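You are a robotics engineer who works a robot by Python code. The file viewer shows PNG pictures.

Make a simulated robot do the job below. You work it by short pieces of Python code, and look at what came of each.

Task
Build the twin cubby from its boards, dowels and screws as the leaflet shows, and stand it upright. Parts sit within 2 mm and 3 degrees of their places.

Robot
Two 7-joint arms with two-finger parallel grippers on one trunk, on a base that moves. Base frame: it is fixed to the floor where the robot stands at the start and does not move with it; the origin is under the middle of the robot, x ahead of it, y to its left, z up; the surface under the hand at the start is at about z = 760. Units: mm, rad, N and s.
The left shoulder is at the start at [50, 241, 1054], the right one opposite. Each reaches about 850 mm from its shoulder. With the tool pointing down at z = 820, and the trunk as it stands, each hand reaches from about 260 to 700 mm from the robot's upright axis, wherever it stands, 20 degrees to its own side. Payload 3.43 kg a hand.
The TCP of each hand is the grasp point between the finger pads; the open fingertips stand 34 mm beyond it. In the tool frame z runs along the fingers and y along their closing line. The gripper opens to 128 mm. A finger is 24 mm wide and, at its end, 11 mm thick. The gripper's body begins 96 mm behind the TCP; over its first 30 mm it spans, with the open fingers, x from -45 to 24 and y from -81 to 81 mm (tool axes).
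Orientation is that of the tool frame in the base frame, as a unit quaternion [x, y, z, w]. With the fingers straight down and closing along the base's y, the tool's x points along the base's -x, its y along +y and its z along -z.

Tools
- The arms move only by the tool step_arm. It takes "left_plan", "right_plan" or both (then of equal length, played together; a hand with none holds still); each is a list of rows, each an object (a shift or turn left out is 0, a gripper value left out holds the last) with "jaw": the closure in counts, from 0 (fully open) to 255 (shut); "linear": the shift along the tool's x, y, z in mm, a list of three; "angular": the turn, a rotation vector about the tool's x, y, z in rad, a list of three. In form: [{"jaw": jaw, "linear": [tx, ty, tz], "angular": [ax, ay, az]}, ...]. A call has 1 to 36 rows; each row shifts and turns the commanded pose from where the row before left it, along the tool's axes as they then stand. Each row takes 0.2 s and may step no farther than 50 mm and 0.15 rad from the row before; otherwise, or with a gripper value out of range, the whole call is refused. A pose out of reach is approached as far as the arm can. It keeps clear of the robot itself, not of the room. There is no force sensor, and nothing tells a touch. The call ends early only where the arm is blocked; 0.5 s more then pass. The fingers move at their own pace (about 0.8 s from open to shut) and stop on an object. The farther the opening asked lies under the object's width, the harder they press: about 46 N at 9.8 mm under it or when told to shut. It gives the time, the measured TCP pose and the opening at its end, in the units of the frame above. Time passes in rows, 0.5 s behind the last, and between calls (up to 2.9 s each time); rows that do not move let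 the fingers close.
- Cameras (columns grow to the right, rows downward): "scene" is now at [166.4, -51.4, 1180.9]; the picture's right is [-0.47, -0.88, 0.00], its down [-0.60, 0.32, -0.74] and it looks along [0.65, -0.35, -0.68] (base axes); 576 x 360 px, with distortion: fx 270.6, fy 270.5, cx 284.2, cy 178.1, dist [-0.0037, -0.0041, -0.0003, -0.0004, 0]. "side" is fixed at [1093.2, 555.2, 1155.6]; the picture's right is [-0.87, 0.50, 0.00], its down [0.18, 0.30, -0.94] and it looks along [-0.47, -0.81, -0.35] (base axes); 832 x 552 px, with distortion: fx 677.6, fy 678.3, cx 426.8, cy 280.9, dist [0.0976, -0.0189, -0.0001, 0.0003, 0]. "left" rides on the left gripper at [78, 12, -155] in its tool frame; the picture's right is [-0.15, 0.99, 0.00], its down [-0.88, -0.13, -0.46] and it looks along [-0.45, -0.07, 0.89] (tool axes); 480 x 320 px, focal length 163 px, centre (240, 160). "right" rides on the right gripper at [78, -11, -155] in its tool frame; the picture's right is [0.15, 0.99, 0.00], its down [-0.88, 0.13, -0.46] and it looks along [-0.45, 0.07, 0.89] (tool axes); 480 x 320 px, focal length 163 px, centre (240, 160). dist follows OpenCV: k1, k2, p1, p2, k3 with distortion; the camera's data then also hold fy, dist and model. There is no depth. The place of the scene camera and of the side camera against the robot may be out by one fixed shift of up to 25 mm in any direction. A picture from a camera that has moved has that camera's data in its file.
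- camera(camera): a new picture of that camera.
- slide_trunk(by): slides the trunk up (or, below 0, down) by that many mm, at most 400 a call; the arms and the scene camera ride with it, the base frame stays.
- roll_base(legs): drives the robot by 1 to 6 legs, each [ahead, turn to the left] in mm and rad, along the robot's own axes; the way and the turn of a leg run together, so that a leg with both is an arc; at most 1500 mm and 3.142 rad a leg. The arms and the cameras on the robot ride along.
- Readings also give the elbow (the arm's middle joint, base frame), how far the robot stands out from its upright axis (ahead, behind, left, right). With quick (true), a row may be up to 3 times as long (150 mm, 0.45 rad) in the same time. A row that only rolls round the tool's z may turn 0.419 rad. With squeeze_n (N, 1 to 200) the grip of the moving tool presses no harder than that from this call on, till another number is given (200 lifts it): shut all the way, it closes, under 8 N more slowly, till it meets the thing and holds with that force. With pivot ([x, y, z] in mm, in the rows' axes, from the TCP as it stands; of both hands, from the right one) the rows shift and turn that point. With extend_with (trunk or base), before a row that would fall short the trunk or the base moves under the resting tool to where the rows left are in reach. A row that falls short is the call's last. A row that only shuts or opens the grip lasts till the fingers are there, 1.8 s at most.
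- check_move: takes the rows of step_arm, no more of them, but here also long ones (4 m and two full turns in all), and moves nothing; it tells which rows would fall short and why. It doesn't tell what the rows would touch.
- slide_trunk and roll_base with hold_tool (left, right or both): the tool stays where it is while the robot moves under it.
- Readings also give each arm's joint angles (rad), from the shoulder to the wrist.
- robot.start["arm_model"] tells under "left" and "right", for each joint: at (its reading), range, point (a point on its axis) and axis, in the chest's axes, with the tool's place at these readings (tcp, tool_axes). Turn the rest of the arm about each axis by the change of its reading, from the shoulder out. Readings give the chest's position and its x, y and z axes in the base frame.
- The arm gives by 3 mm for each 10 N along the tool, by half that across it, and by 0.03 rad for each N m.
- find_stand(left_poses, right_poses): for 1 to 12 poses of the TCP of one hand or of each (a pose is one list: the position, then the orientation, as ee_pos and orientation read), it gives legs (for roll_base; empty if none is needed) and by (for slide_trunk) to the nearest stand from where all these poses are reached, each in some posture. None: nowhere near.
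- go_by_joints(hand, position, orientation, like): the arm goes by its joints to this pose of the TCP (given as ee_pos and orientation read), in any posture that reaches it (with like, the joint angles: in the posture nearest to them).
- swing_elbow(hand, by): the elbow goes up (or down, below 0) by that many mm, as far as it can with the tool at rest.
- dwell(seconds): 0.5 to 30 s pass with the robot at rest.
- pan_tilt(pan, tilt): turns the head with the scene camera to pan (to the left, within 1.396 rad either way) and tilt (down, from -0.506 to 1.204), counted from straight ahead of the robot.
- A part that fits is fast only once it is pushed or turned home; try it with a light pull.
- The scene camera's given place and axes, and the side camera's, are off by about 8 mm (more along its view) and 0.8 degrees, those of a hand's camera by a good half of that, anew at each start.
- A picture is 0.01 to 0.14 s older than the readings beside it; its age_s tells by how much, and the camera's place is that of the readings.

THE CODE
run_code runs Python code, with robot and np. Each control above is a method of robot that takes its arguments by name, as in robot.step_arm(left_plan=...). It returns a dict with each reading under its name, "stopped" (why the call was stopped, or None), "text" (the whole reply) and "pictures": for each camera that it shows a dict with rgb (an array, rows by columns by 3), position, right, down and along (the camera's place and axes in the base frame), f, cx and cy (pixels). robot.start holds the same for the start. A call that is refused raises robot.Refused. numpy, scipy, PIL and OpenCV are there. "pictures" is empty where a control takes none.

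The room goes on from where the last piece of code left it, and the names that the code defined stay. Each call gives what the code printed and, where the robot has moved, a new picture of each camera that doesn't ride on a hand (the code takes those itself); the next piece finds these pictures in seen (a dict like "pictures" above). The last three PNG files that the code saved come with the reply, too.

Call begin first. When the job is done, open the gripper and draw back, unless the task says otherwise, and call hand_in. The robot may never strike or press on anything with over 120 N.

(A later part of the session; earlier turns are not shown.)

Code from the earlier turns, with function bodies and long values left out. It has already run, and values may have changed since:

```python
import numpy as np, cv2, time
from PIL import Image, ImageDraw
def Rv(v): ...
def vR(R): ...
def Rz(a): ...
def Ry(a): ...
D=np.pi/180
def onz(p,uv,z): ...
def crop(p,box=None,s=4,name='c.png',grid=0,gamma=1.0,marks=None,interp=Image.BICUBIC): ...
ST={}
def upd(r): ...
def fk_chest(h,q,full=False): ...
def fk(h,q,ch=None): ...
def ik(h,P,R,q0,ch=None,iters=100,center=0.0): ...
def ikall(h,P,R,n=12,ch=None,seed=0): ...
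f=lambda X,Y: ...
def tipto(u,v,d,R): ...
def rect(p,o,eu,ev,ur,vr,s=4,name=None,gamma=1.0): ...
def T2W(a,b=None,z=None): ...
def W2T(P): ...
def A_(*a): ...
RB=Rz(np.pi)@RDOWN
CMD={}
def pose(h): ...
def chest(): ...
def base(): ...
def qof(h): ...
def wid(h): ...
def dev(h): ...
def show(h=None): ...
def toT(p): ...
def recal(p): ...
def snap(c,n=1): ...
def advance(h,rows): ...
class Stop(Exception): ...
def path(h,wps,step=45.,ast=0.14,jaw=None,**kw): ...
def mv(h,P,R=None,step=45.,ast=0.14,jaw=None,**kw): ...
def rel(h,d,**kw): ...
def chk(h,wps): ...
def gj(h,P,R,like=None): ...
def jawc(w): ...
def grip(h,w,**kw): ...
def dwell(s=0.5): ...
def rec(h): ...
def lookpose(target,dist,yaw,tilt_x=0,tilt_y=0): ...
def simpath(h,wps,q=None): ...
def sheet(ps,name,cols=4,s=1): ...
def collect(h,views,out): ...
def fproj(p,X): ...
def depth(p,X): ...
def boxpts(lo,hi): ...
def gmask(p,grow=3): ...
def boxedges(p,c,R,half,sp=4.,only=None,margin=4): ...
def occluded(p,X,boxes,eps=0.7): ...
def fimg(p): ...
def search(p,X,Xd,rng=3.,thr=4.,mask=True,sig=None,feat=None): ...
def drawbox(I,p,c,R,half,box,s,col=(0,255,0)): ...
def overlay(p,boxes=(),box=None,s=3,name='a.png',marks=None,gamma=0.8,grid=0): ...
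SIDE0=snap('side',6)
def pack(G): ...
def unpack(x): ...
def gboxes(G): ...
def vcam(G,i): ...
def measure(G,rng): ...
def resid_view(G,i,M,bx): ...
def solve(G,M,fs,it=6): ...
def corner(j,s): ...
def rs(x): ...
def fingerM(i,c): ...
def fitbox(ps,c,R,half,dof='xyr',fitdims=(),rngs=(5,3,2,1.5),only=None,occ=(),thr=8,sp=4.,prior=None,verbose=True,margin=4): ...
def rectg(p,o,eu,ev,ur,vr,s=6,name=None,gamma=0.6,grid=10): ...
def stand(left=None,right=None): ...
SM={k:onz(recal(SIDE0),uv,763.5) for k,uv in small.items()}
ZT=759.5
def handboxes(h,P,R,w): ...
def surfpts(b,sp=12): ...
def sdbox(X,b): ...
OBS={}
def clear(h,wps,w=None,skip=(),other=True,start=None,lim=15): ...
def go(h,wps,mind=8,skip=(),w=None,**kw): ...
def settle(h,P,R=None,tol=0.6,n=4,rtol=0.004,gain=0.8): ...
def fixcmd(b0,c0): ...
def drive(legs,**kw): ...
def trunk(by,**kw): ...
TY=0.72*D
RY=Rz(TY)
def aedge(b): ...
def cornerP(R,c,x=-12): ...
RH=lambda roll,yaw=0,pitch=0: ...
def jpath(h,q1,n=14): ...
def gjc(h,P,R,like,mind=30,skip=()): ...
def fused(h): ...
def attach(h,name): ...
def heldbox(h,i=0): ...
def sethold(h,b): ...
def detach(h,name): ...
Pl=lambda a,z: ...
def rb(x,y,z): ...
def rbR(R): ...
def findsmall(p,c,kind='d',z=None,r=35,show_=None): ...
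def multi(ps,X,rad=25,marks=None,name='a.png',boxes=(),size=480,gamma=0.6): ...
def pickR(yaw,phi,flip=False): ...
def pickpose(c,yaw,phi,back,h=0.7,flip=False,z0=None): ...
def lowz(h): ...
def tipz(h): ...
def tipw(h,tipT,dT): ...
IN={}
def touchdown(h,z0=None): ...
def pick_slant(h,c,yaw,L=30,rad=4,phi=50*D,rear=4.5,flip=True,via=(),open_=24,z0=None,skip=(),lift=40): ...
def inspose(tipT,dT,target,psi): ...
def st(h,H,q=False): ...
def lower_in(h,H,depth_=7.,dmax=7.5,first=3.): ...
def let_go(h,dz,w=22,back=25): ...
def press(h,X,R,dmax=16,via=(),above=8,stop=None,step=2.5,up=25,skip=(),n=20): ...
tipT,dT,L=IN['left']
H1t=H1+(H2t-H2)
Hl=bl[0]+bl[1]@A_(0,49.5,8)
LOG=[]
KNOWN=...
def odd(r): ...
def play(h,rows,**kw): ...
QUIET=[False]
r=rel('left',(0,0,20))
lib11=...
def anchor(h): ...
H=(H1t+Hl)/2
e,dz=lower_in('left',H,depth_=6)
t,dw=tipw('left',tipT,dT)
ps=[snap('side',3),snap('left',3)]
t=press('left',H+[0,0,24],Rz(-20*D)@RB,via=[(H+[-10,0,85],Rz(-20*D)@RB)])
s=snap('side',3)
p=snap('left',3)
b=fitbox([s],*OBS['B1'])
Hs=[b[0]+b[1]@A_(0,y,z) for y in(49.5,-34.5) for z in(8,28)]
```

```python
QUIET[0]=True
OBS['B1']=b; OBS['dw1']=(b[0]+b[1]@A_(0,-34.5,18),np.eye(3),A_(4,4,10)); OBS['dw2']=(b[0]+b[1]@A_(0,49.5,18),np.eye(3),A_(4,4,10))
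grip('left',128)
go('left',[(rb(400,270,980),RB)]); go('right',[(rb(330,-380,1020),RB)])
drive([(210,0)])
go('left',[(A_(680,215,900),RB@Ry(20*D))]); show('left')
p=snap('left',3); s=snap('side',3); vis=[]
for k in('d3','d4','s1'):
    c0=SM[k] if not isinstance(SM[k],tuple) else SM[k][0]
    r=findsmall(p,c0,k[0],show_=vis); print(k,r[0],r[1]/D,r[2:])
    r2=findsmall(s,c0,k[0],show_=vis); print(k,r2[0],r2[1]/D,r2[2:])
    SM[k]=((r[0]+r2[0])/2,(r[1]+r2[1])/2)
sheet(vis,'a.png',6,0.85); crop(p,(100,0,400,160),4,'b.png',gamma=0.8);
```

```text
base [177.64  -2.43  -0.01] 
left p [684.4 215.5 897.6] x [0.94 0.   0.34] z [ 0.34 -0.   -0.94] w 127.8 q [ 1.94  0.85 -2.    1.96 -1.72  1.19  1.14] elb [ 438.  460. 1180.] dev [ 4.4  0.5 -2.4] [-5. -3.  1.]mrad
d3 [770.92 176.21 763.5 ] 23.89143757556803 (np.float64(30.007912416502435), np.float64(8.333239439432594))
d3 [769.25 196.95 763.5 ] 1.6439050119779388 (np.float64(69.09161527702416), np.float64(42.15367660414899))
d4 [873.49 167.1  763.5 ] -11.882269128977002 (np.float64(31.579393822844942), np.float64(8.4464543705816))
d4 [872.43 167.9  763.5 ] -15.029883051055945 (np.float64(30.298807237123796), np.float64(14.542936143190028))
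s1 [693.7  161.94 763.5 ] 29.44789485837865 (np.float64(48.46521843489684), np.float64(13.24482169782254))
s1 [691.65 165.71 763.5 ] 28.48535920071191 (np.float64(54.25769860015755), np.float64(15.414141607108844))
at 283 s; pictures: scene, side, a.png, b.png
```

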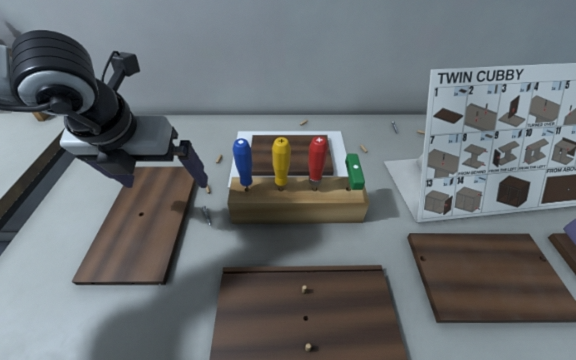

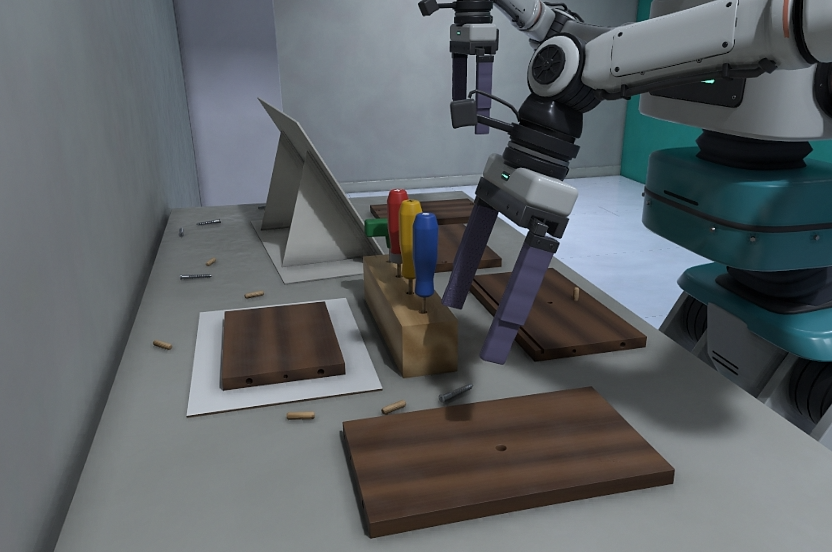

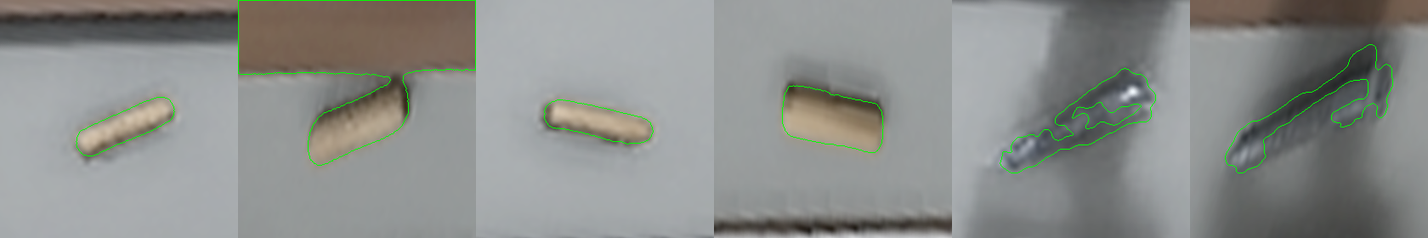

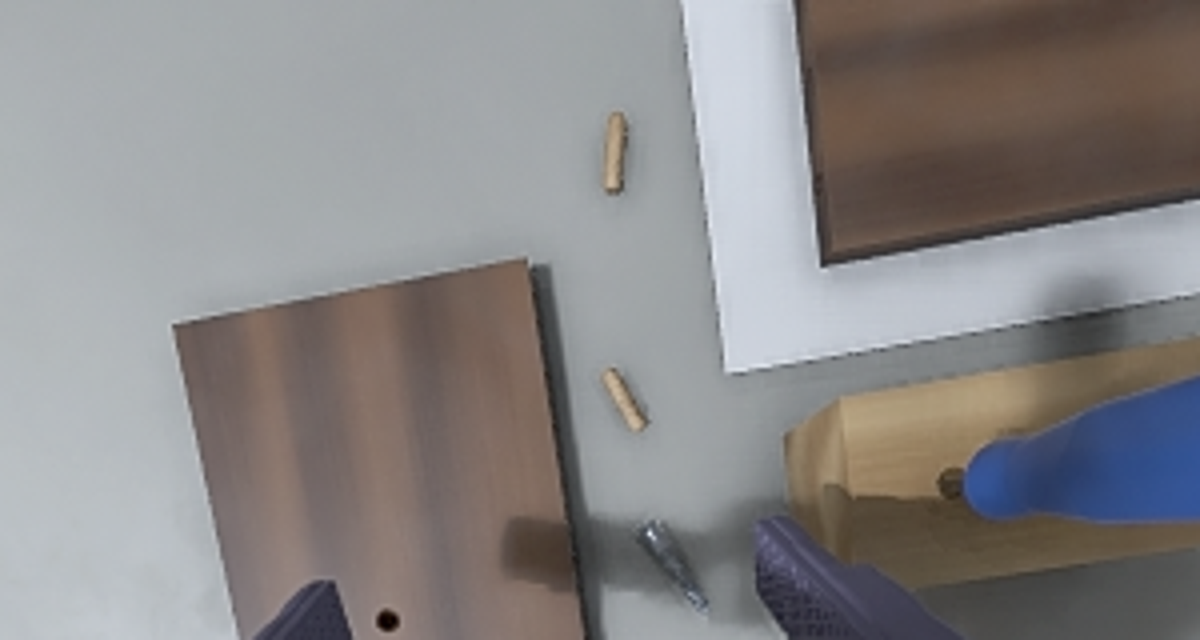

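```python
lib12 = r'''
def pick_mid(h,c,yaw,phi,flip=False,via=(),open_=22,skip=(),lean=0,lift=50,back=None,mind=3.5):
    R=pickR(yaw,phi,flip); d=A_(np.cos(yaw),np.sin(yaw),0); R=Rv(d*lean)@R
    back=(12*np.cos(phi) if abs(phi)<12*D else 0.) if back is None else back
    P=cornerP(R,A_(c[0],c[1],ZT+0.7)-d*back,12 if flip else -12)
    if abs(wid(h)-open_)>3: grip(h,open_)
    go(h,list(via)+[(P+[0,0,50],R),(P+[0,0,12],R)],mind=mind,skip=skip); settle(h,P+[0,0,12],R,tol=1.0,n=3)
    touchdown(h); w=grip(h,0); Pk,Rk=pose(h)
    cT=Rk.T@(A_(c[0],c[1],ZT+4)-Pk); cT[1]=0; IN[h]=(cT,Rk.T@d,R,yaw)
    rel(h,(0,0,lift),step=15); print('picked',w,wid(h)); return wid(h)
def place_mid(h,c,yaw,via=(),skip=(),open_=20,Rtilt=None):
    cT,dT,R0,yaw0=IN[h]; R=Rz(yaw-yaw0)@R0; P=A_(c[0],c[1],ZT+4)-R@cT
    go(h,list(via)+[(P+[0,0,50],R),(P+[0,0,10],R)],mind=3,skip=skip); settle(h,P+[0,0,10],R,tol=1.5,n=2)
    touchdown(h); grip(h,9.5); grip(h,open_); rel(h,(0,0,50),step=15); IN.pop(h)
'''
open('lib12.py','w').write(lib12); exec(lib12)
SM['d3']=(A_(770.9,176.2,763.5),24*D); SM['d4']=(A_(873,167.3,763.5),-12*D); SM['s1']=(A_(693,162,763.5),28*D)
anchor('left'); grip('left',22)
for k,phi,lean in(('s1',25,0),('s1',25,-6),('s1',0,-6),('d3',10,0),('d3',20,-5),('d4',30,0)):
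    c,yaw=SM[k]; R=Rv(A_(np.cos(yaw),np.sin(yaw),0)*lean*D)@pickR(yaw,phi*D); P=cornerP(R,A_(c[0],c[1],ZT+0.7))
    print(k,phi,lean,clear('left',[(P+[0,0,50],R),(P,R)],lim=25),chk('left',[(P+[0,0,50],R),(P,R)])[:60])
```

```text
s1 25 0 {'blue': (-3.2, 'body', 0), 'rack': (15.1, 'fing+', 1), 'table': (0.7, 'tip+', 1), 'B2': (17.5, 'tip-', 1)} every row is in reach
s1 25 -6 {'blue': (9.1, 'body', 1), 'table': (-1.6, 'tip-', 1), 'B2': (16.7, 'tip-', 1), 'rack': (22.6, 'fing+', 1)} every row is in reach
s1 0 -6 {'blue': (21.1, 'body', 1), 'table': (-1.6, 'tip-', 1), 'B2': (15.0, 'tip-', 1)} every row is in reach
d3 10 0 {'blue': (23.4, 'body', 0), 'B2': (4.3, 'tip-', 1), 'table': (0.7, 'tip+', 1)} every row is in reach
d3 20 -5 {'blue': (9.6, 'body', 1), 'B2': (4.2, 'tip-', 1), 'table': (-1.2, 'tip-', 1)} every row is in reach
d4 30 0 {'table': (0.7, 'tip+', 1), 'BACK': (12.5, 'tip+', 1)} every row is in reach
at 284 s; pictures: scene, side
```

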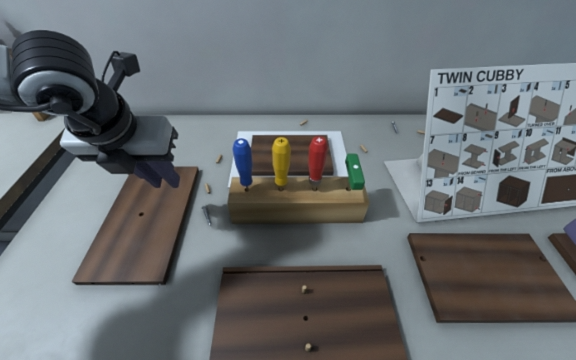

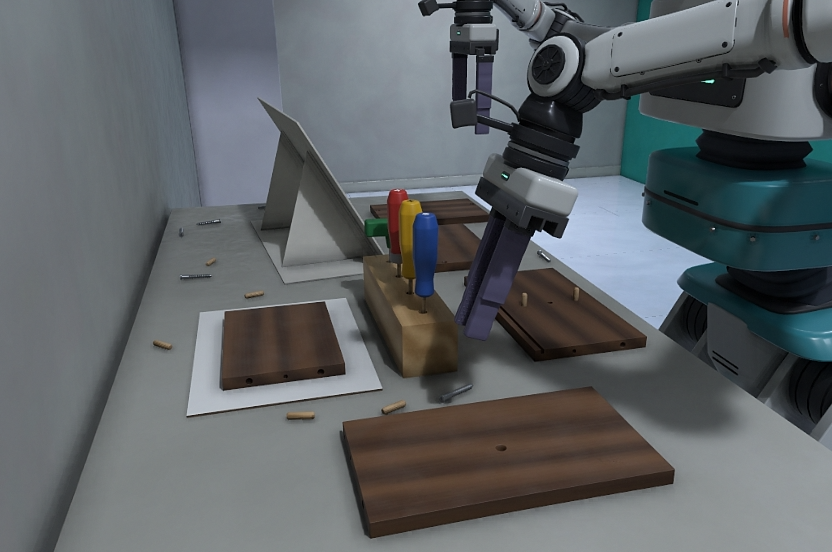

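```python
c,yaw=SM['s1']
pick_mid('left',c,yaw-np.pi,0,lean=3*D,via=[(A_(640,230,900),Rz(-75*D)@RB),(A_(660,220,880),Rz(yaw-np.pi)@RB)],mind=3.)
p=snap('left',2)
place_mid('left',(405,440),-60*D,via=[(A_(600,280,880),None)]); SM['s1']=(A_(405,440,763.5),-60*D)
c,yaw=SM['d3']
pick_mid('left',c,yaw,8*D,open_=18,via=[(A_(650,260,880),Rz(yaw)@RB)],mind=3.)
p2=snap('left',2)
place_mid('left',(455,462),-60*D,via=[(A_(650,280,880),None)]); SM['d3']=(A_(455,462,763.5),-60*D)
Image.fromarray(np.hstack([np.array(crop(x,(190,90,290,190),6,None,gamma=0.7)) for x in(p,p2)])).save('a.png')
```

```text
picked 5.5 5.5
picked 6.2 6.1
at 326 s; pictures: scene, side, a.png
```

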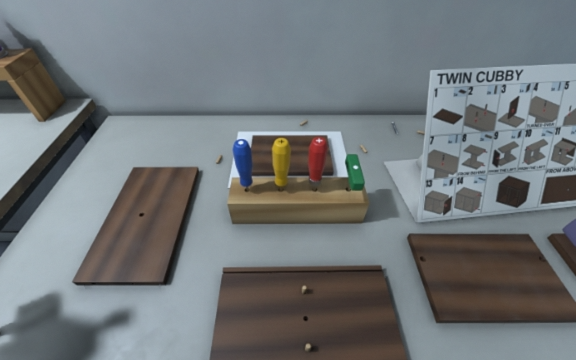

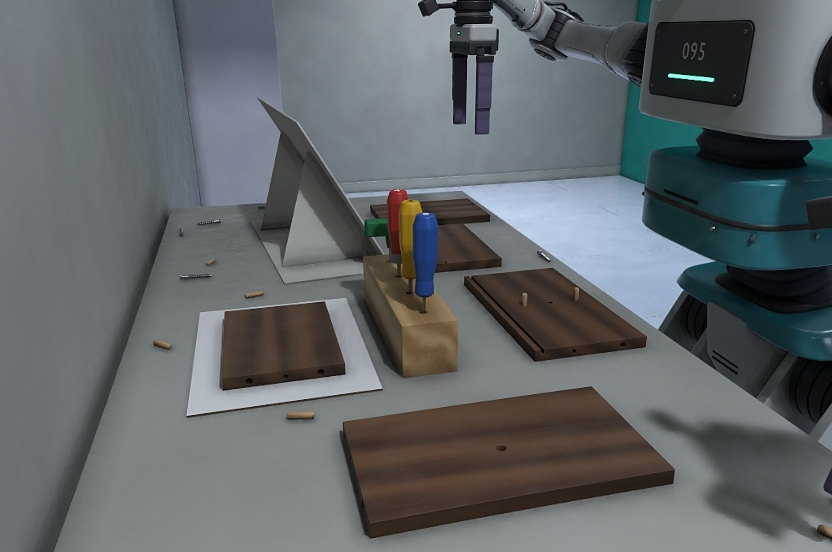

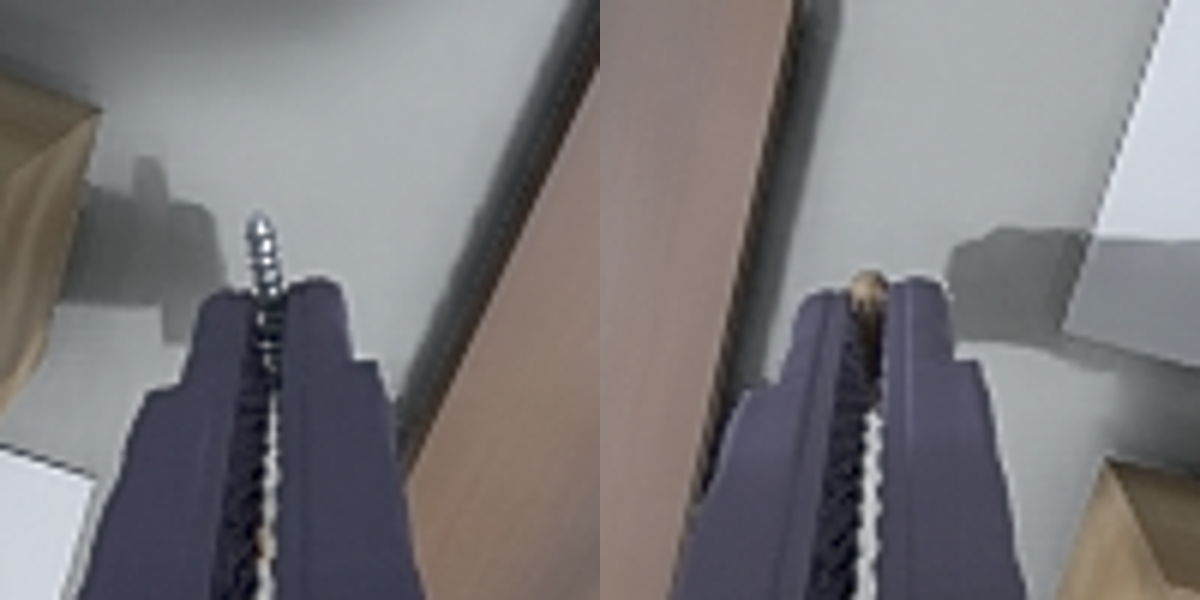

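```python
c,yaw=SM['d4']
pick_mid('left',c,yaw,30*D,via=[(A_(700,280,880),Rz(yaw)@RB@Ry(30*D)),(A_(830,230,850),None)])
place_mid('left',(503,484),-60*D,via=[(A_(800,260,860),None),(A_(600,400,860),None)]); SM['d4']=(A_(503,484,763.5),-60*D)
grip('left',128)
go('left',[(A_(430,470,850),Rz(-30*D)@RB)]); p=snap('left',2); vis=[]
for k in('d3','d4','s1'):
    r=findsmall(p,SM[k][0],k[0],show_=vis); print(k,r[0],r[1]/D,r[2:])
sheet(vis,'a.png',3); show()
```

```text
picked 6.2 6.2
d3 [454.59 461.04 763.5 ] -60.48057600368157 (np.float64(29.78056274177014), np.float64(8.247712354031915))
d4 [503.07 486.34 763.5 ] -60.63591917365723 (np.float64(29.599222095316094), np.float64(7.685258929433649))
s1 [405.08 438.64 763.5 ] -58.970890621937194 (np.float64(51.12392796624655), np.float64(7.745475281089931))
left p [425.6 471.  855.4] x [ 0.87 -0.5  -0.  ] z [-0.  0. -1.] w 127.8 q [ 1.88  1.98 -1.88  2.23 -1.68  1.63 -0.25] elb [ 130.  534. 1074.] dev [-4.4  1.   5.4] [0. 2. 3.]mrad
right p [ 506.  -388.1 1021. ] x [ 1. -0. -0.] z [-0. -0. -1.] w 127.9 q [ 2.15  1.44 -1.69  2.08 -1.27  1.93  0.68] elb [ 277. -546. 1145.] dev [-2.4  0.1 -0.3] [-2. -2.  0.]mrad
t 348.4 base [177.42  -2.39  -0.01] chestz 1114.9 stopped None
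at 348 s; pictures: scene, side, a.png
```

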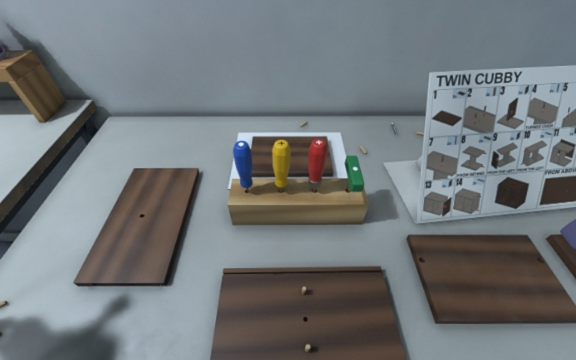

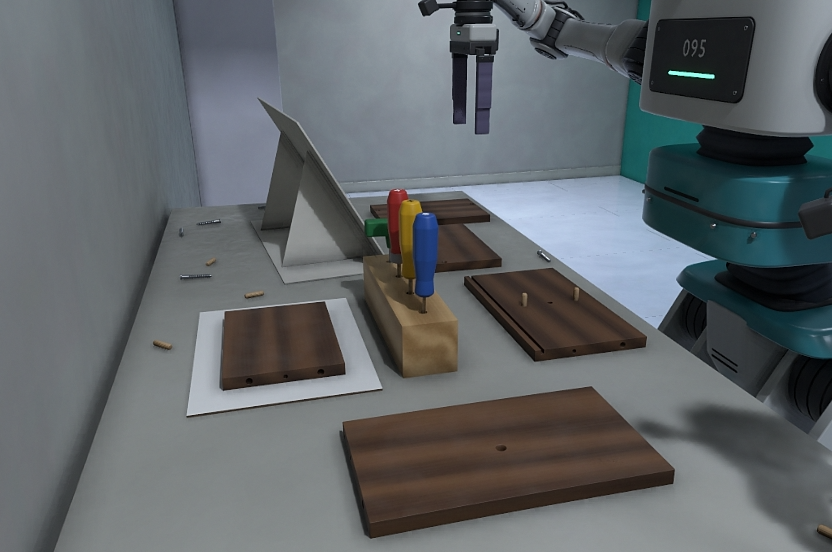

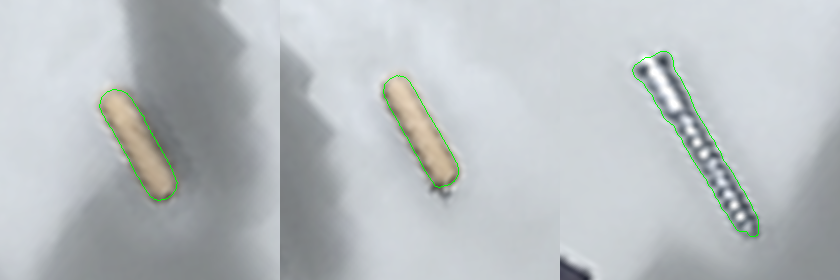

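```python
for k in('d3','d4','s1'):
    r=findsmall(p,SM[k][0],k[0]); SM[k]=r[:2]; OBS[k]=(r[0],Rz(r[1]),A_(15 if k[0]=='d' else 25,4,4))
def hookpush(h,start,yaw,dist,phi=15*D,flip=False,via=(),skip=(),z0=None,hh=4,step=12,dirn=None,lift=60):
    """fingertips stand at start (lowest corner) and draw against their pointing direction"""
    R=pickR(yaw,phi,flip); d=-A_(np.cos(yaw),np.sin(yaw),0) if dirn is None else A_(*dirn,0)
    P=cornerP(R,A_(start[0],start[1],(ZT if z0 is None else z0)+hh),12 if flip else -12)
    t=chk(h,list(via)+[(P+[0,0,40],R),(P,R),(P+d*dist,R),(P+d*dist+[0,0,lift],R)])
    if 'every row' not in t: raise Stop(t)
    c=clear(h,[(P+d*dist,R)],start=(P,R),skip=list(skip)+['table'],lim=4)
    if c: raise Stop(str(c))
    go(h,list(via)+[(P+[0,0,60],R),(P+[0,0,22],R)],mind=4); settle(h,P+[0,0,22],R,tol=1.2,n=3)
    rel(h,(0,0,-22),step=10); anchor(h); rel(h,P-pose(h)[0])
    rel(h,d*dist,step=step); print('pushed to',(pose(h)[0]-P).round(1),dev(h)[0].round(1))
    if lift: rel(h,-d*5); rel(h,(0,0,lift),step=20)
anchor('left')
hookpush('left',(686,193),-np.pi/2+TY,180,via=[(A_(600,330,880),Rz(-np.pi/2)@RB)],skip=['B2'])
s=snap('side',2); sc=snap('scene',2)
b=fitbox([s,sc],OBS['B2'][0]+[-2,166,0],*OBS['B2'][1:],rngs=(10,6,3,2)); print(b[0],vR(b[1])/D); OBS['B2']=b
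overlay(sc,[b],s=1.5);
```

```text
pushed to [ -6.  179.6   1.8] [-3.7 -0.4  1.8]
fitbox n 251 med 0.14 inl 0.98 dx [-1.   0.2 -0.7] sd [0.1 0.1 0.1]
[683.12 455.35 767.5 ] [0.   0.   0.35]
at 360 s; pictures: scene, side, a.png
```

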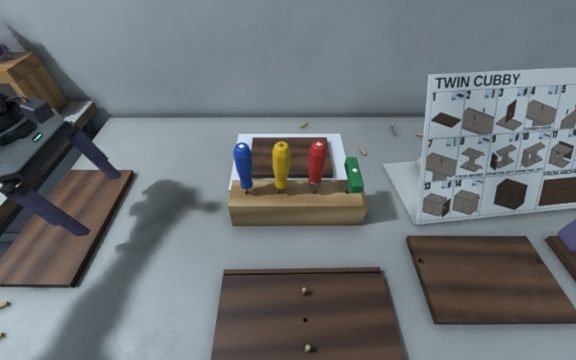

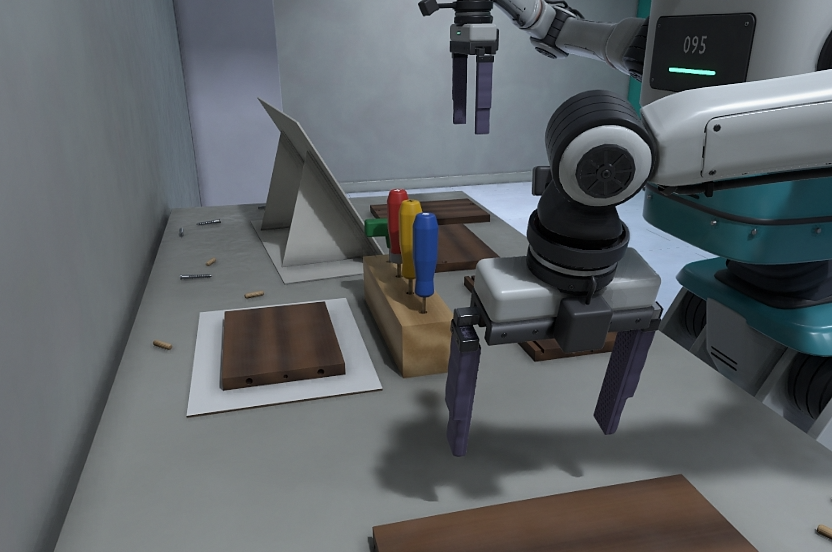

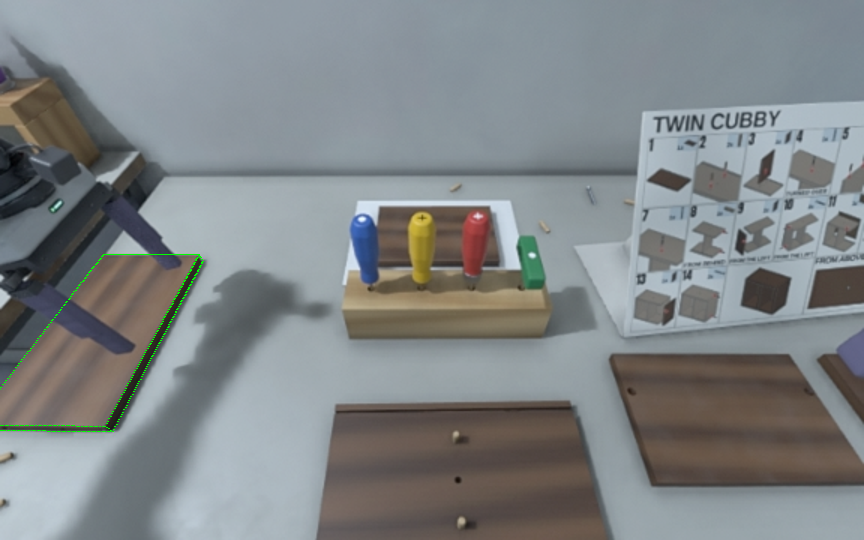

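```python
anchor('left'); grip('left',70)
Rd=pickR(-50*D,35*D); zt=ZT+19
Pd=cornerP(Rd,(885,30,zt))
print(chk('left',[(A_(780,260,880),Rd),(Pd+[0,0,15],Rd),(Pd,Rd),(Pd+[0,270,0],Rd)]), clear('left',[(A_(780,260,880),Rd),(Pd+[0,0,15],Rd),(Pd,Rd),(Pd+[0,270,0],Rd)],lim=30))
go('left',[(A_(780,260,880),Rd),(Pd+[0,60,40],Rd),(Pd+[0,0,12],Rd)]); settle('left',Pd+[0,0,12],Rd,tol=1.2,n=3); anchor('left')
touchdown('left',zt); rel('left',(0,0,-4.5),step=3); show('left'); print(lowz('left'))
rel('left',(0,70,0),step=8); show('left')
s=snap('side',2); sc=snap('scene',2)
```

```text
every row is in reach {'DIV': (0.0, 'tip+', 2), 'blue': (25.3, 'body', 1), 'table': (19.0, 'tip+', 3), 'BACK': (16.0, 'tip+', 2)}
left p [879.7  36.9 812.7] x [ 0.52 -0.63  0.58] z [ 0.37 -0.44 -0.82] w 69.0 q [ 1.41  0.2  -1.7   0.74 -1.3   0.77 -0.46] elb [ 534.  279. 1074.] dev [ 0.6 -0.5  2.9] [ 1. -5.  0.]mrad
778.0028381669692
left p [879.  106.5 814.1] x [ 0.51 -0.63  0.59] z [ 0.37 -0.46 -0.81] w 69.5 q [ 1.39  0.36 -1.65  0.82 -1.26  0.79 -0.57] elb [ 521.  329. 1072.] dev [-0.1 -0.8  4.3] [-10. -11.  -7.]mrad
at 370 s; pictures: scene, side
```

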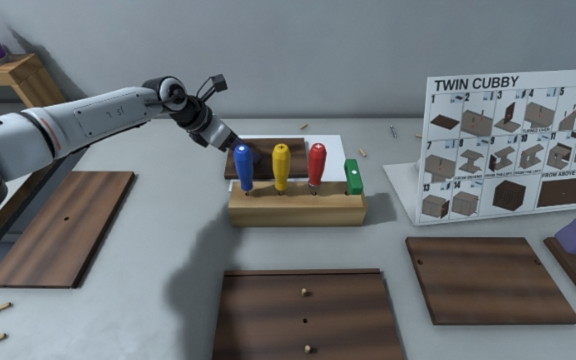

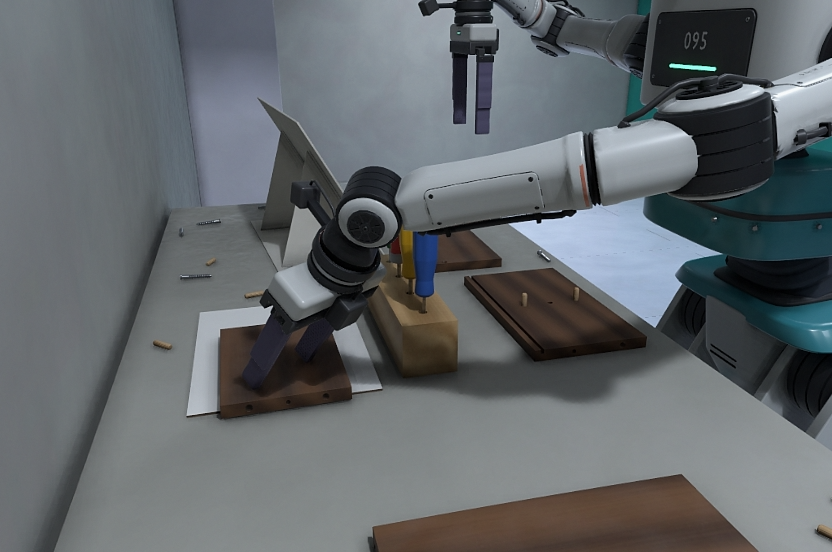

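```python
rel('left',(0,40,-1),step=8); rel('left',(0,160,-2.5),step=10); show('left')
s=snap('side',2); sc=snap('scene',2)
b=fitbox([s,sc],A_(884,251,ZT+8),*OBS['DIV'][1:],rngs=(10,6,3,2),occ=handboxes('left',*pose('left'),wid('left'))); print(b[0],vR(b[1])/D)
assert 235<b[0][1]<262
print(chk('left',[(CMD['left'][0]+[-300,0,0],CMD['left'][1])]))
rel('left',(-300,0,0),step=12); show('left')
rel('left',(0,0,60),step=15); anchor('left')
go('left',[(A_(560,300,930),RB)],skip=['DIV'],jaw=0)
s=snap('side',2); p=snap('left',2)
b=fitbox([s,p],b[0]+[-298,0,0],*b[1:],rngs=(10,6,3,2,1.5),fitdims=(0,1)); print(b[0],vR(b[1])/D,b[2]); OBS['DIV']=b
overlay(p,[b],s=2);
```

```text
left p [880.5 304.6 811.7] x [ 0.52 -0.62  0.59] z [ 0.37 -0.46 -0.81] w 69.5 q [ 1.33  0.52 -1.46  0.47 -1.08  1.06 -1.14] elb [ 502.  378. 1059.] dev [ 1.3 -2.7  5.4] [-16.  -2.  -1.]mrad
fitbox n 147 med 0.14 inl 0.88 dx [  7.2  -4.7 -18.4] sd [0.1 0.4 0.2]
[891.24 246.34 767.5 ] [ 0.    0.   80.17]
every row is in reach
left p [581.2 309.4 810.5] x [ 0.52 -0.62  0.58] z [ 0.37 -0.45 -0.81] w 69.1 q [ 1.2   1.57 -1.64  2.09 -1.49  0.61 -0.5 ] elb [ 249.  550. 1116.] dev [2.1 2.1 4.2] [-6. -9.  3.]mrad
fitbox n 53 med 0.55 inl 0.51 dx [ 1.5 -0.9  7.6 10.7  5. ] sd [0.5 0.5 0.5 0.5 0.3]
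[594.74 245.39 767.5 ] [ 0.    0.   84.53] [114.67  77.     8.  ]
at 383 s; pictures: scene, side, a.png
```

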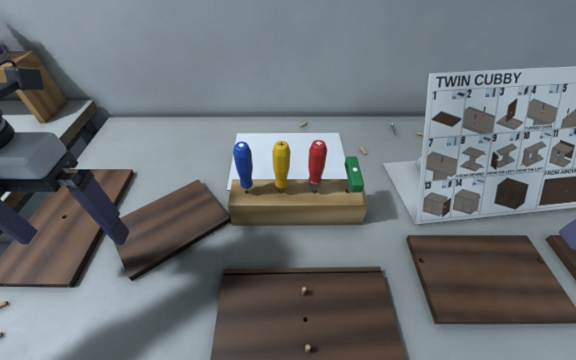

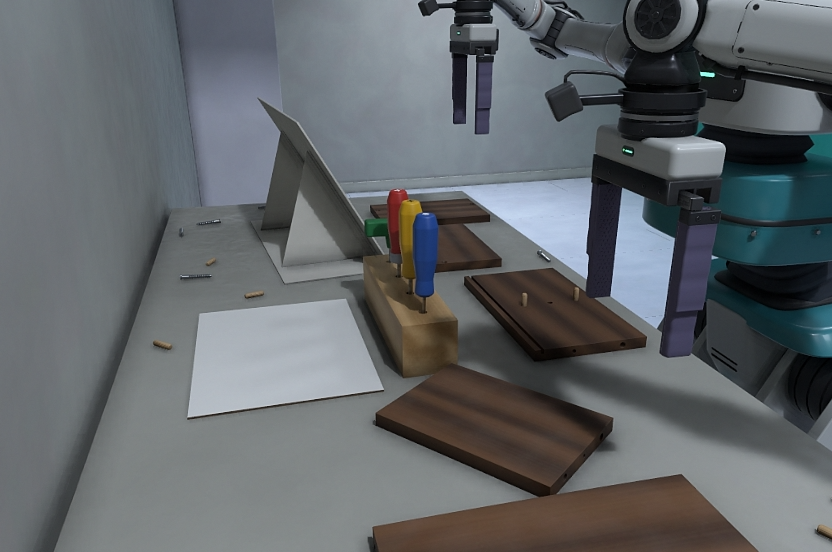

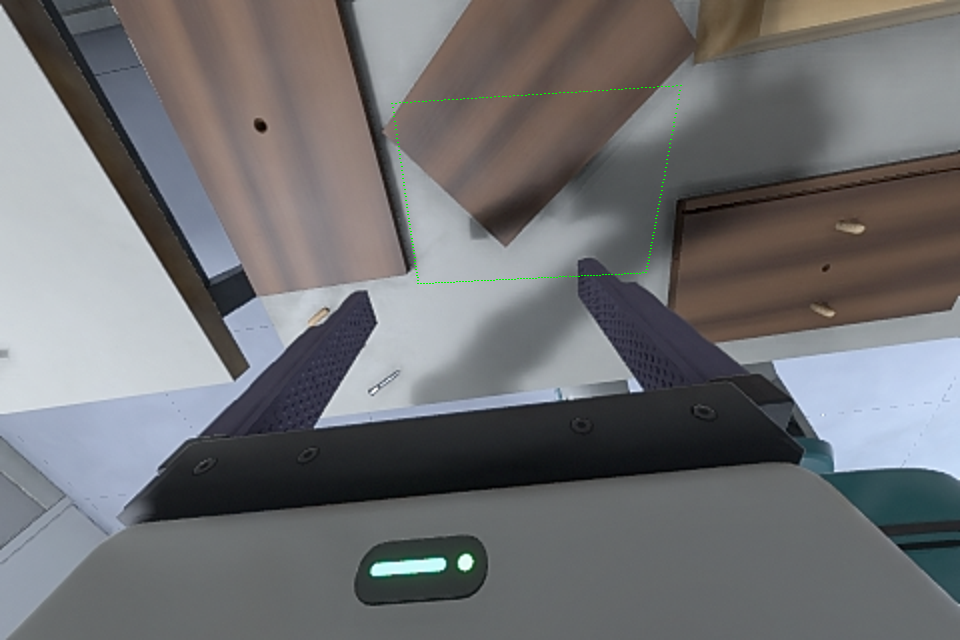

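```python
q=onz(s,[(376,412),(452,364),(612,418),(550,483)],ZT+16); print(q)
def frompts(q,z,half):
    c=q.mean(0); e1=(q[1]-q[0]+q[2]-q[3])/2; e2=(q[2]-q[1]+q[3]-q[0])/2
    e=e1 if np.linalg.norm(e1)>np.linalg.norm(e2) else e2
    return A_(c[0],c[1],z),Rz(np.arctan2(e[1],e[0])),A_(*half)
b=fitbox([s,p],*frompts(q,ZT+8,(104,72,8)),rngs=(5,3,2,1.5),fitdims=(0,1)); print(b[0],vR(b[1])/D,b[2]); OBS['DIV']=b
for nm,im in(('before',recal(SIDE0)),('now',s)):
    r=fitbox([im],A_(711,-32,ZT+35),RY,A_(35,137,35),rngs=(4,3,2),occ=[OBS[k] for k in('blue','yellow','red','green')]+[OBS['DIV']],only=lambda ax,s,sil:True); print(nm,r[0],vR(r[1])/D)
r=fitbox([s],*OBS['BACK'],only=lambda ax,s,sil: ax!=2 and s[2]>0); print(r[0],vR(r[1])/D); OBS['BACK']=r
print([ (b[0]+b[1]@(b[2]*A_(i,j,0))).round(0) for i in(-1,1) for j in(-1,1)])
```

```text
[[793.78 202.94 775.5 ]
 [683.72 117.23 775.5 ]
 [554.26 275.34 775.5 ]
 [661.91 360.26 775.5 ]]
fitbox n 252 med 0.10 inl 0.99 dx [ 0.4  0.1 -1.  -0.1 -0.4] sd [0.1 0.1 0.1 0.1 0.1]
[673.85 239.07 767.5 ] [  0.     0.   129.05] [103.86  71.63   8.  ]
fitbox n 140 med 0.07 inl 0.99 dx [0.1 2.7 0.1] sd [0.1 0.3 0.1]
before [711.09 -29.35 794.5 ] [0.  0.  0.8]
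fitbox n 113 med 0.05 inl 0.99 dx [0.1 2.5 0.1] sd [0.1 0.3 0.1]
now [711.09 -29.46 794.5 ] [0.   0.   0.78]
fitbox n 248 med 0.19 inl 1.00 dx [-0.2  4.4  0.4] sd [0.1 0.1 0.1]
[884.87 -13.53 761.  ] [ 0.    0.   90.97]
[array([795., 204., 768.]), array([684., 113., 768.]), array([664., 365., 768.]), array([553., 275., 768.])]
at 383 s; pictures: none, as the robot has not moved
```

```python
b=OBS['DIV']=(b[0],b[1],A_(104,72,8))
anchor('left')
R0=Rz(39*D)@RB; Pd=b[0]+[0,0,8+34]
print(chk('left',[(Pd+[0,0,15],R0),(Pd,R0),(Pd+[-30,10,0],Rz(90.7*D)@RB)]), clear('left',[(Pd+[0,0,15],R0),(Pd,R0),(Pd+[-30,10,0],Rz(90.7*D)@RB)],lim=30))
go('left',[(Pd+[-20,10,70],R0),(Pd+[0,0,12],R0)]); settle('left',Pd+[0,0,12],R0,tol=1.2,n=3); anchor('left')
touchdown('left',ZT+16); rel('left',(0,0,-10),step=3); show('left')
mv('left',CMD['left'][0]+[-20,8,0],Rz(26*D)@CMD['left'][1],step=5,ast=0.05); show('left')
s=snap('side',2); p=snap('left',2)
b=fitbox([s,p],b[0]+[-20,8,0],Rz(26*D)@b[1],b[2],rngs=(10,6,3,2,1.5),occ=handboxes('left',*pose('left'),wid('left'))); print(b[0],vR(b[1])/D)
overlay(p,[b],s=2);
```

```text
every row is in reach {'DIV': (0.0, 'tip+', 1), 'table': (16.0, 'tip+', 2)}
left p [674.5 238.6 809.3] x [0.77 0.63 0.  ] z [ 0.  0. -1.] w 127.6 q [ 1.36  0.79 -1.5   1.61 -1.72  1.51  1.51] elb [ 458.  445. 1067.] dev [-1.  -1.3  9.6] [10.  3.  2.]mrad
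left p [658.2 247.2 810.4] x [0.43 0.9  0.01] z [ 0.    0.01 -1.  ] w 127.4 q [ 1.34  0.84 -1.47  1.7  -1.74  1.52  1.98] elb [ 446.  456. 1064.] dev [ 2.7 -0.7 10.7] [ 10.   6. -13.]mrad
fitbox n 51 med 0.74 inl 0.41 dx [ -2.4  -9.6 -20.4] sd [0.4 0.6 0.7]
[651.48 237.43 767.5 ] [  0.     0.   143.36]
at 392 s; pictures: scene, side, a.png
```

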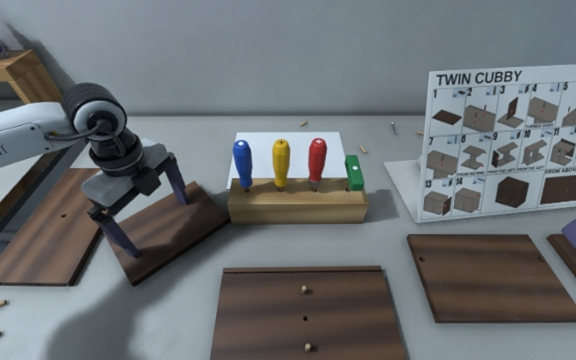

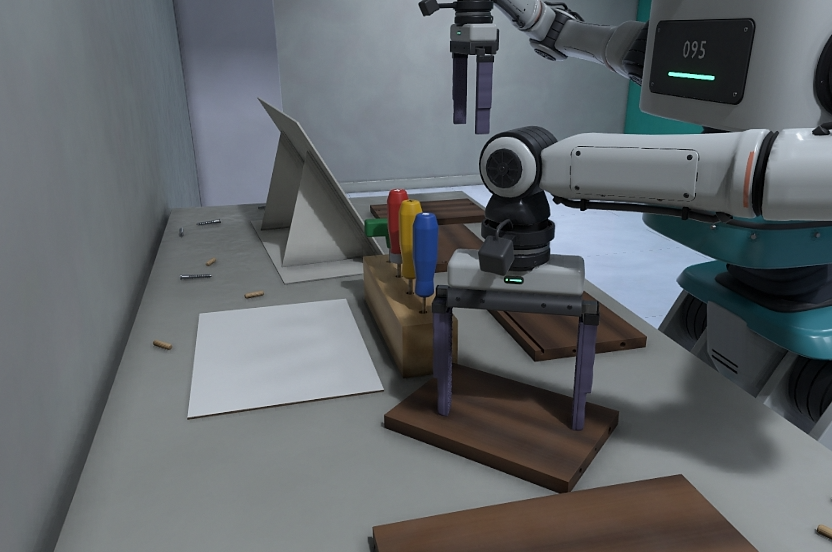

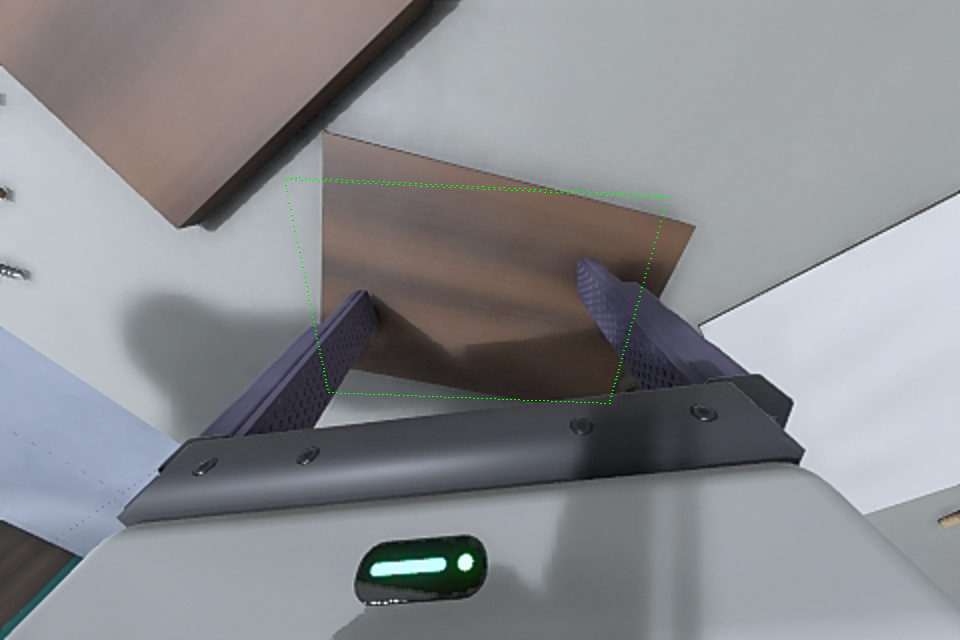

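```python
rel('left',(0,0,60),step=15); anchor('left')
go('left',[(A_(640,260,930),RB)],skip=['DIV'])
s=snap('side',2); p=snap('left',2); b=OBS['DIV']
b=fitbox([s,p],b[0]+[-9,3,0],Rz(3*D)@b[1],b[2],rngs=(10,6,3,2,1.5),occ=handboxes('left',*pose('left'),wid('left'))); print(b[0],vR(b[1])/D); OBS['DIV']=b
th0=vR(b[1])[2]
grip('left',60)
Rf=Rz(th0-np.pi)@RB   # tool x points away from the board's far end
F=b[0]+b[1]@A_(-104-12,-35,0); F[2]=ZT+4+34
C=b[0]+b[1]@A_(0,74,0)
wps=[(F,Rf)]+[(C*[1,1,0]+Rz(t)@(F-C*[1,1,0]),Rz(t)@Rf) for t in np.linspace(0,np.pi+TY-th0,12)[1:]]
P0_=F+Rf[:,0]*7
print(chk('left',[(P0_+[0,0,60],Rf),(P0_,Rf)]+wps)[:200]); print(clear('left',[(P0_+[0,0,60],Rf),(P0_,Rf)]+wps,lim=25)); print(wps[-1][0],C)
```

```text
fitbox n 134 med 0.08 inl 1.00 dx [-1.9 -5.3  1.7] sd [0.1 0.1 0.1]
[662.98 236.74 767.5 ] [  0.     0.   133.02]
every row is in reach
{'blue': (23.9, 'body', 0), 'rack': (22.8, 'fing+', 1), 'DIV': (-4.0, 'tip+', 3), 'table': (4.0, 'tip+', 13), 'BACK': (16.4, 'tip+', 1)}
[723.49 296.71 797.5 ] [608.87 186.26 767.5 ]
at 397 s; pictures: scene, side
```

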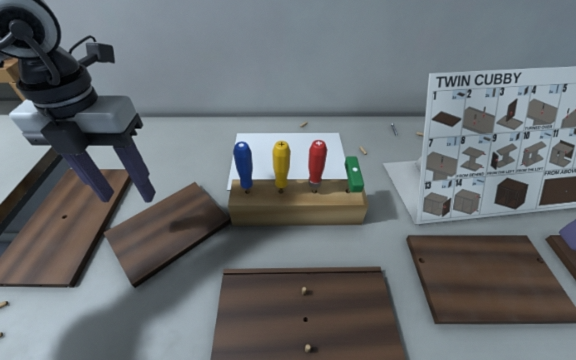

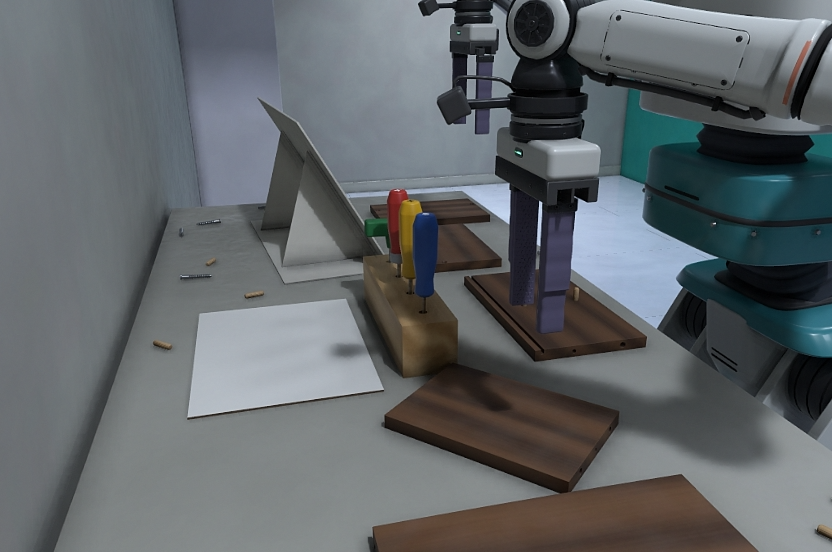

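```python
go('left',[(P0_+[0,20,70],Rf),(P0_+[0,0,22],Rf)],mind=4); settle('left',P0_+[0,0,22],Rf,tol=1.2,n=3); anchor('left')
path('left',[(P0_,Rf)]+wps,step=10,ast=0.08); show('left')
rel('left',(8,0,0)); rel('left',(0,0,70),step=20); grip('left',128)
go('left',[(A_(590,260,930),RB)],skip=['DIV'])
s=snap('side',2); p=snap('left',2)
b=fitbox([s,p],C*[1,1,0]+[0,74,ZT+8],Rz(np.pi+TY),b[2],rngs=(12,8,5,3,2,1.5),occ=handboxes('left',*pose('left'),wid('left'))); print(b[0],vR(b[1])/D); OBS['DIV']=b
b2=fitbox([p],*OBS['B2']); print(b2[0],vR(b2[1])/D); OBS['B2']=b2
overlay(p,[b,b2],s=2);
```

```text
left p [723.2 297.1 797.2] x [1.   0.02 0.  ] z [ 0. -0. -1.] w 59.9 q [ 1.35  0.77 -1.46  1.34 -1.72  1.48  0.59] elb [ 461.  440. 1061.] dev [-0.3  0.4 -0.3] [-1. -4.  4.]mrad
fitbox n 49 med 0.80 inl 0.43 dx [ -0.7   7.  -27. ] sd [0.4 0.4 0.5]
[608.2  267.29 767.5 ] [  0.     0.   165.26]
fitbox n 130 med 0.11 inl 0.96 dx [-2.   3.  -4.4] sd [0.4 0.1 0.2]
[681.12 458.3  767.5 ] [ 0.    0.   -2.19]
at 410 s; pictures: scene, side, a.png
```

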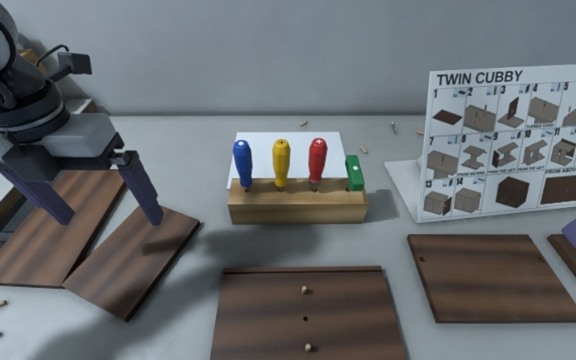

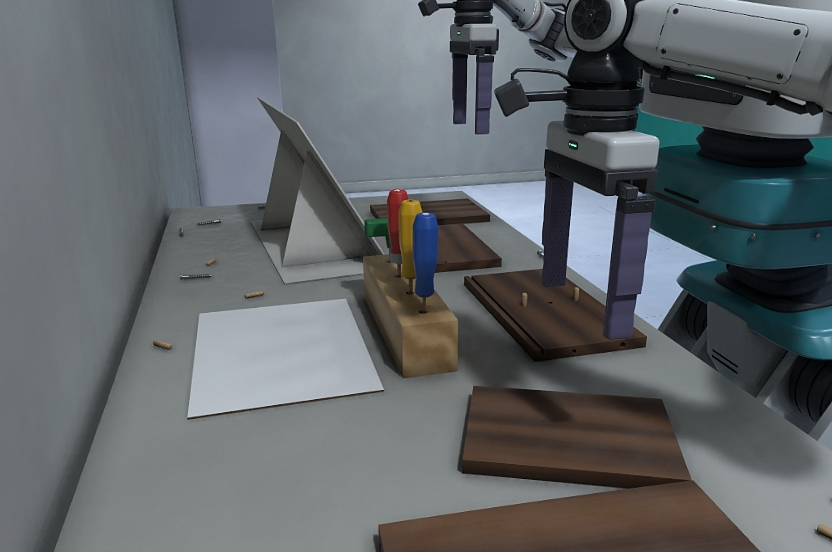

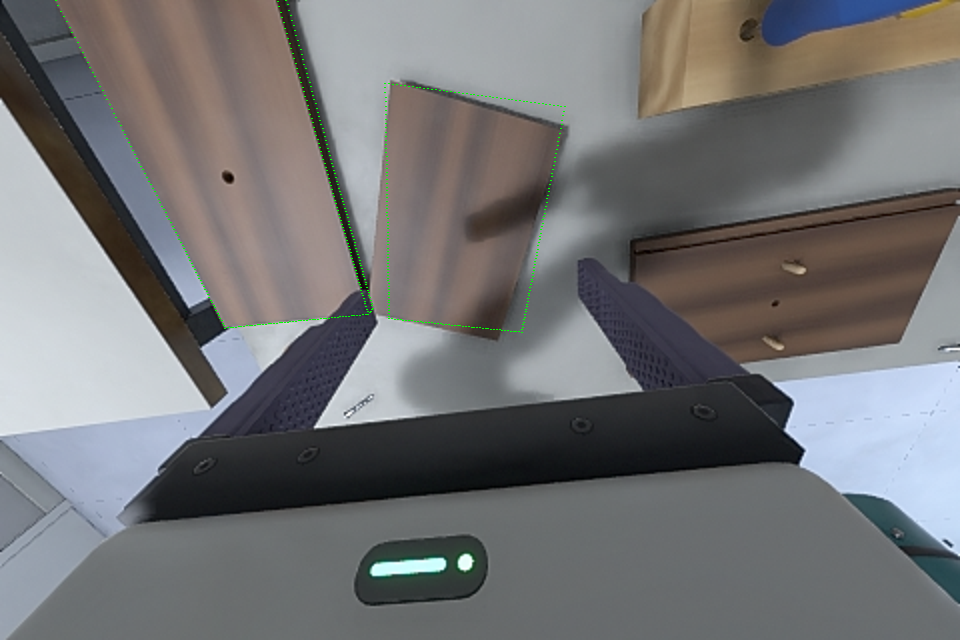

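```python
lib13 = r'''
def coarse(ps,c,R,half,rxy=30,ryaw=25*D,sxy=3,syaw=2*D,occ=()):
    best=(-1,None); gx=np.arange(-rxy,rxy+.1,sxy); off=np.array([(x,y,0) for x in gx for y in gx],float); half=np.array(half,float)
    gm=[]
    for p in ps:
        im=cv2.GaussianBlur(p['rgb'].astype(np.float32),(0,0),1.2)
        f=(im[...,0]-im[...,2])/(im.mean(2)+30)*150; g=im.mean(2)
        m=np.hypot(cv2.Sobel(f,-1,1,0),cv2.Sobel(f,-1,0,1))/8+np.hypot(cv2.Sobel(g,-1,1,0),cv2.Sobel(g,-1,0,1))/8
        m=np.minimum(m,14); m[gmask(p,5)]=4; gm.append(m.astype(np.float32))
    for yw in np.arange(-ryaw,ryaw+1e-6,syaw):
        Rr=Rz(yw)@R; sc=np.zeros(len(off))
        for p,m in zip(ps,gm):
            L,d,sil=boxedges(p,c,Rr,half,10.,lambda ax,s,sil:sil)
            X=c+(L*half)@Rr.T
            if len(occ): X=X[~occluded(p,X,occ)]
            if len(X)<3: continue
            uv=fproj(p,X[None]+off[:,None]).astype(np.float32)
            sc+=cv2.remap(m,uv[...,0],uv[...,1],cv2.INTER_LINEAR,borderValue=4).mean(1)
        k=sc.argmax()
        if sc[k]>best[0]: best=(sc[k],(c+off[k],Rr,half))
    return best[1]
def hands(): return handboxes('left',*pose('left'),wid('left'))+handboxes('right',*pose('right'),wid('right'))
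def relocate(name,ps,shift=(0,0,0),dyaw=0,occ=None,**kw):
    c,R,h=OBS[name]; occ=hands() if occ is None else occ
    b=coarse(ps,c+np.array(shift,float),Rz(dyaw)@R,h,occ=occ,**kw); b=fitbox(ps,*b,rngs=(4,3,2,1.5),occ=occ)
    OBS[name]=b; print(name,b[0].round(1),'yaw %.1f'%(np.arctan2(b[1][1,0],b[1][0,0])/D)); return b
'''
open('lib13.py','w').write(lib13); exec(lib13)
b=relocate('DIV',[s,p]); print([ (b[0]+b[1]@(b[2]*A_(i,j,0))).round(0) for i in(-1,1) for j in(-1,1)])
grip('left',90); anchor('left')
fe=b[0]+b[1]@A_(-104,0,0)
hookpush('left',(fe[0]+36,fe[1]+6),TY,165,phi=10*D,skip=['DIV'],dirn=(-0.999,0.04))
go('left',[(A_(520,270,930),RB)],skip=['DIV'],jaw=0)
s=snap('side',2); p=snap('left',2)
b=relocate('DIV',[s,p],(-130,-10,0),15*D); overlay(p,[b],s=1.5);
```

```text
fitbox n 145 med 0.13 inl 0.99 dx [ 0.1 -0.3 -0.6] sd [0.1 0.1 0.2]
DIV [605.3 279.  767.5] yaw 157.9
[array([729., 307., 768.]), array([675., 173., 768.]), array([536., 385., 768.]), array([482., 251., 768.])]
pushed to [-164.8    8.9    0.4] [-0.   2.3  0.4]
fitbox n 151 med 0.09 inl 0.99 dx [ 0.6  0.5 -0.4] sd [0.1 0.1 0.2]
DIV [460.9 257.5 767.5] yaw 173.7
at 421 s; pictures: scene, side, a.png
```

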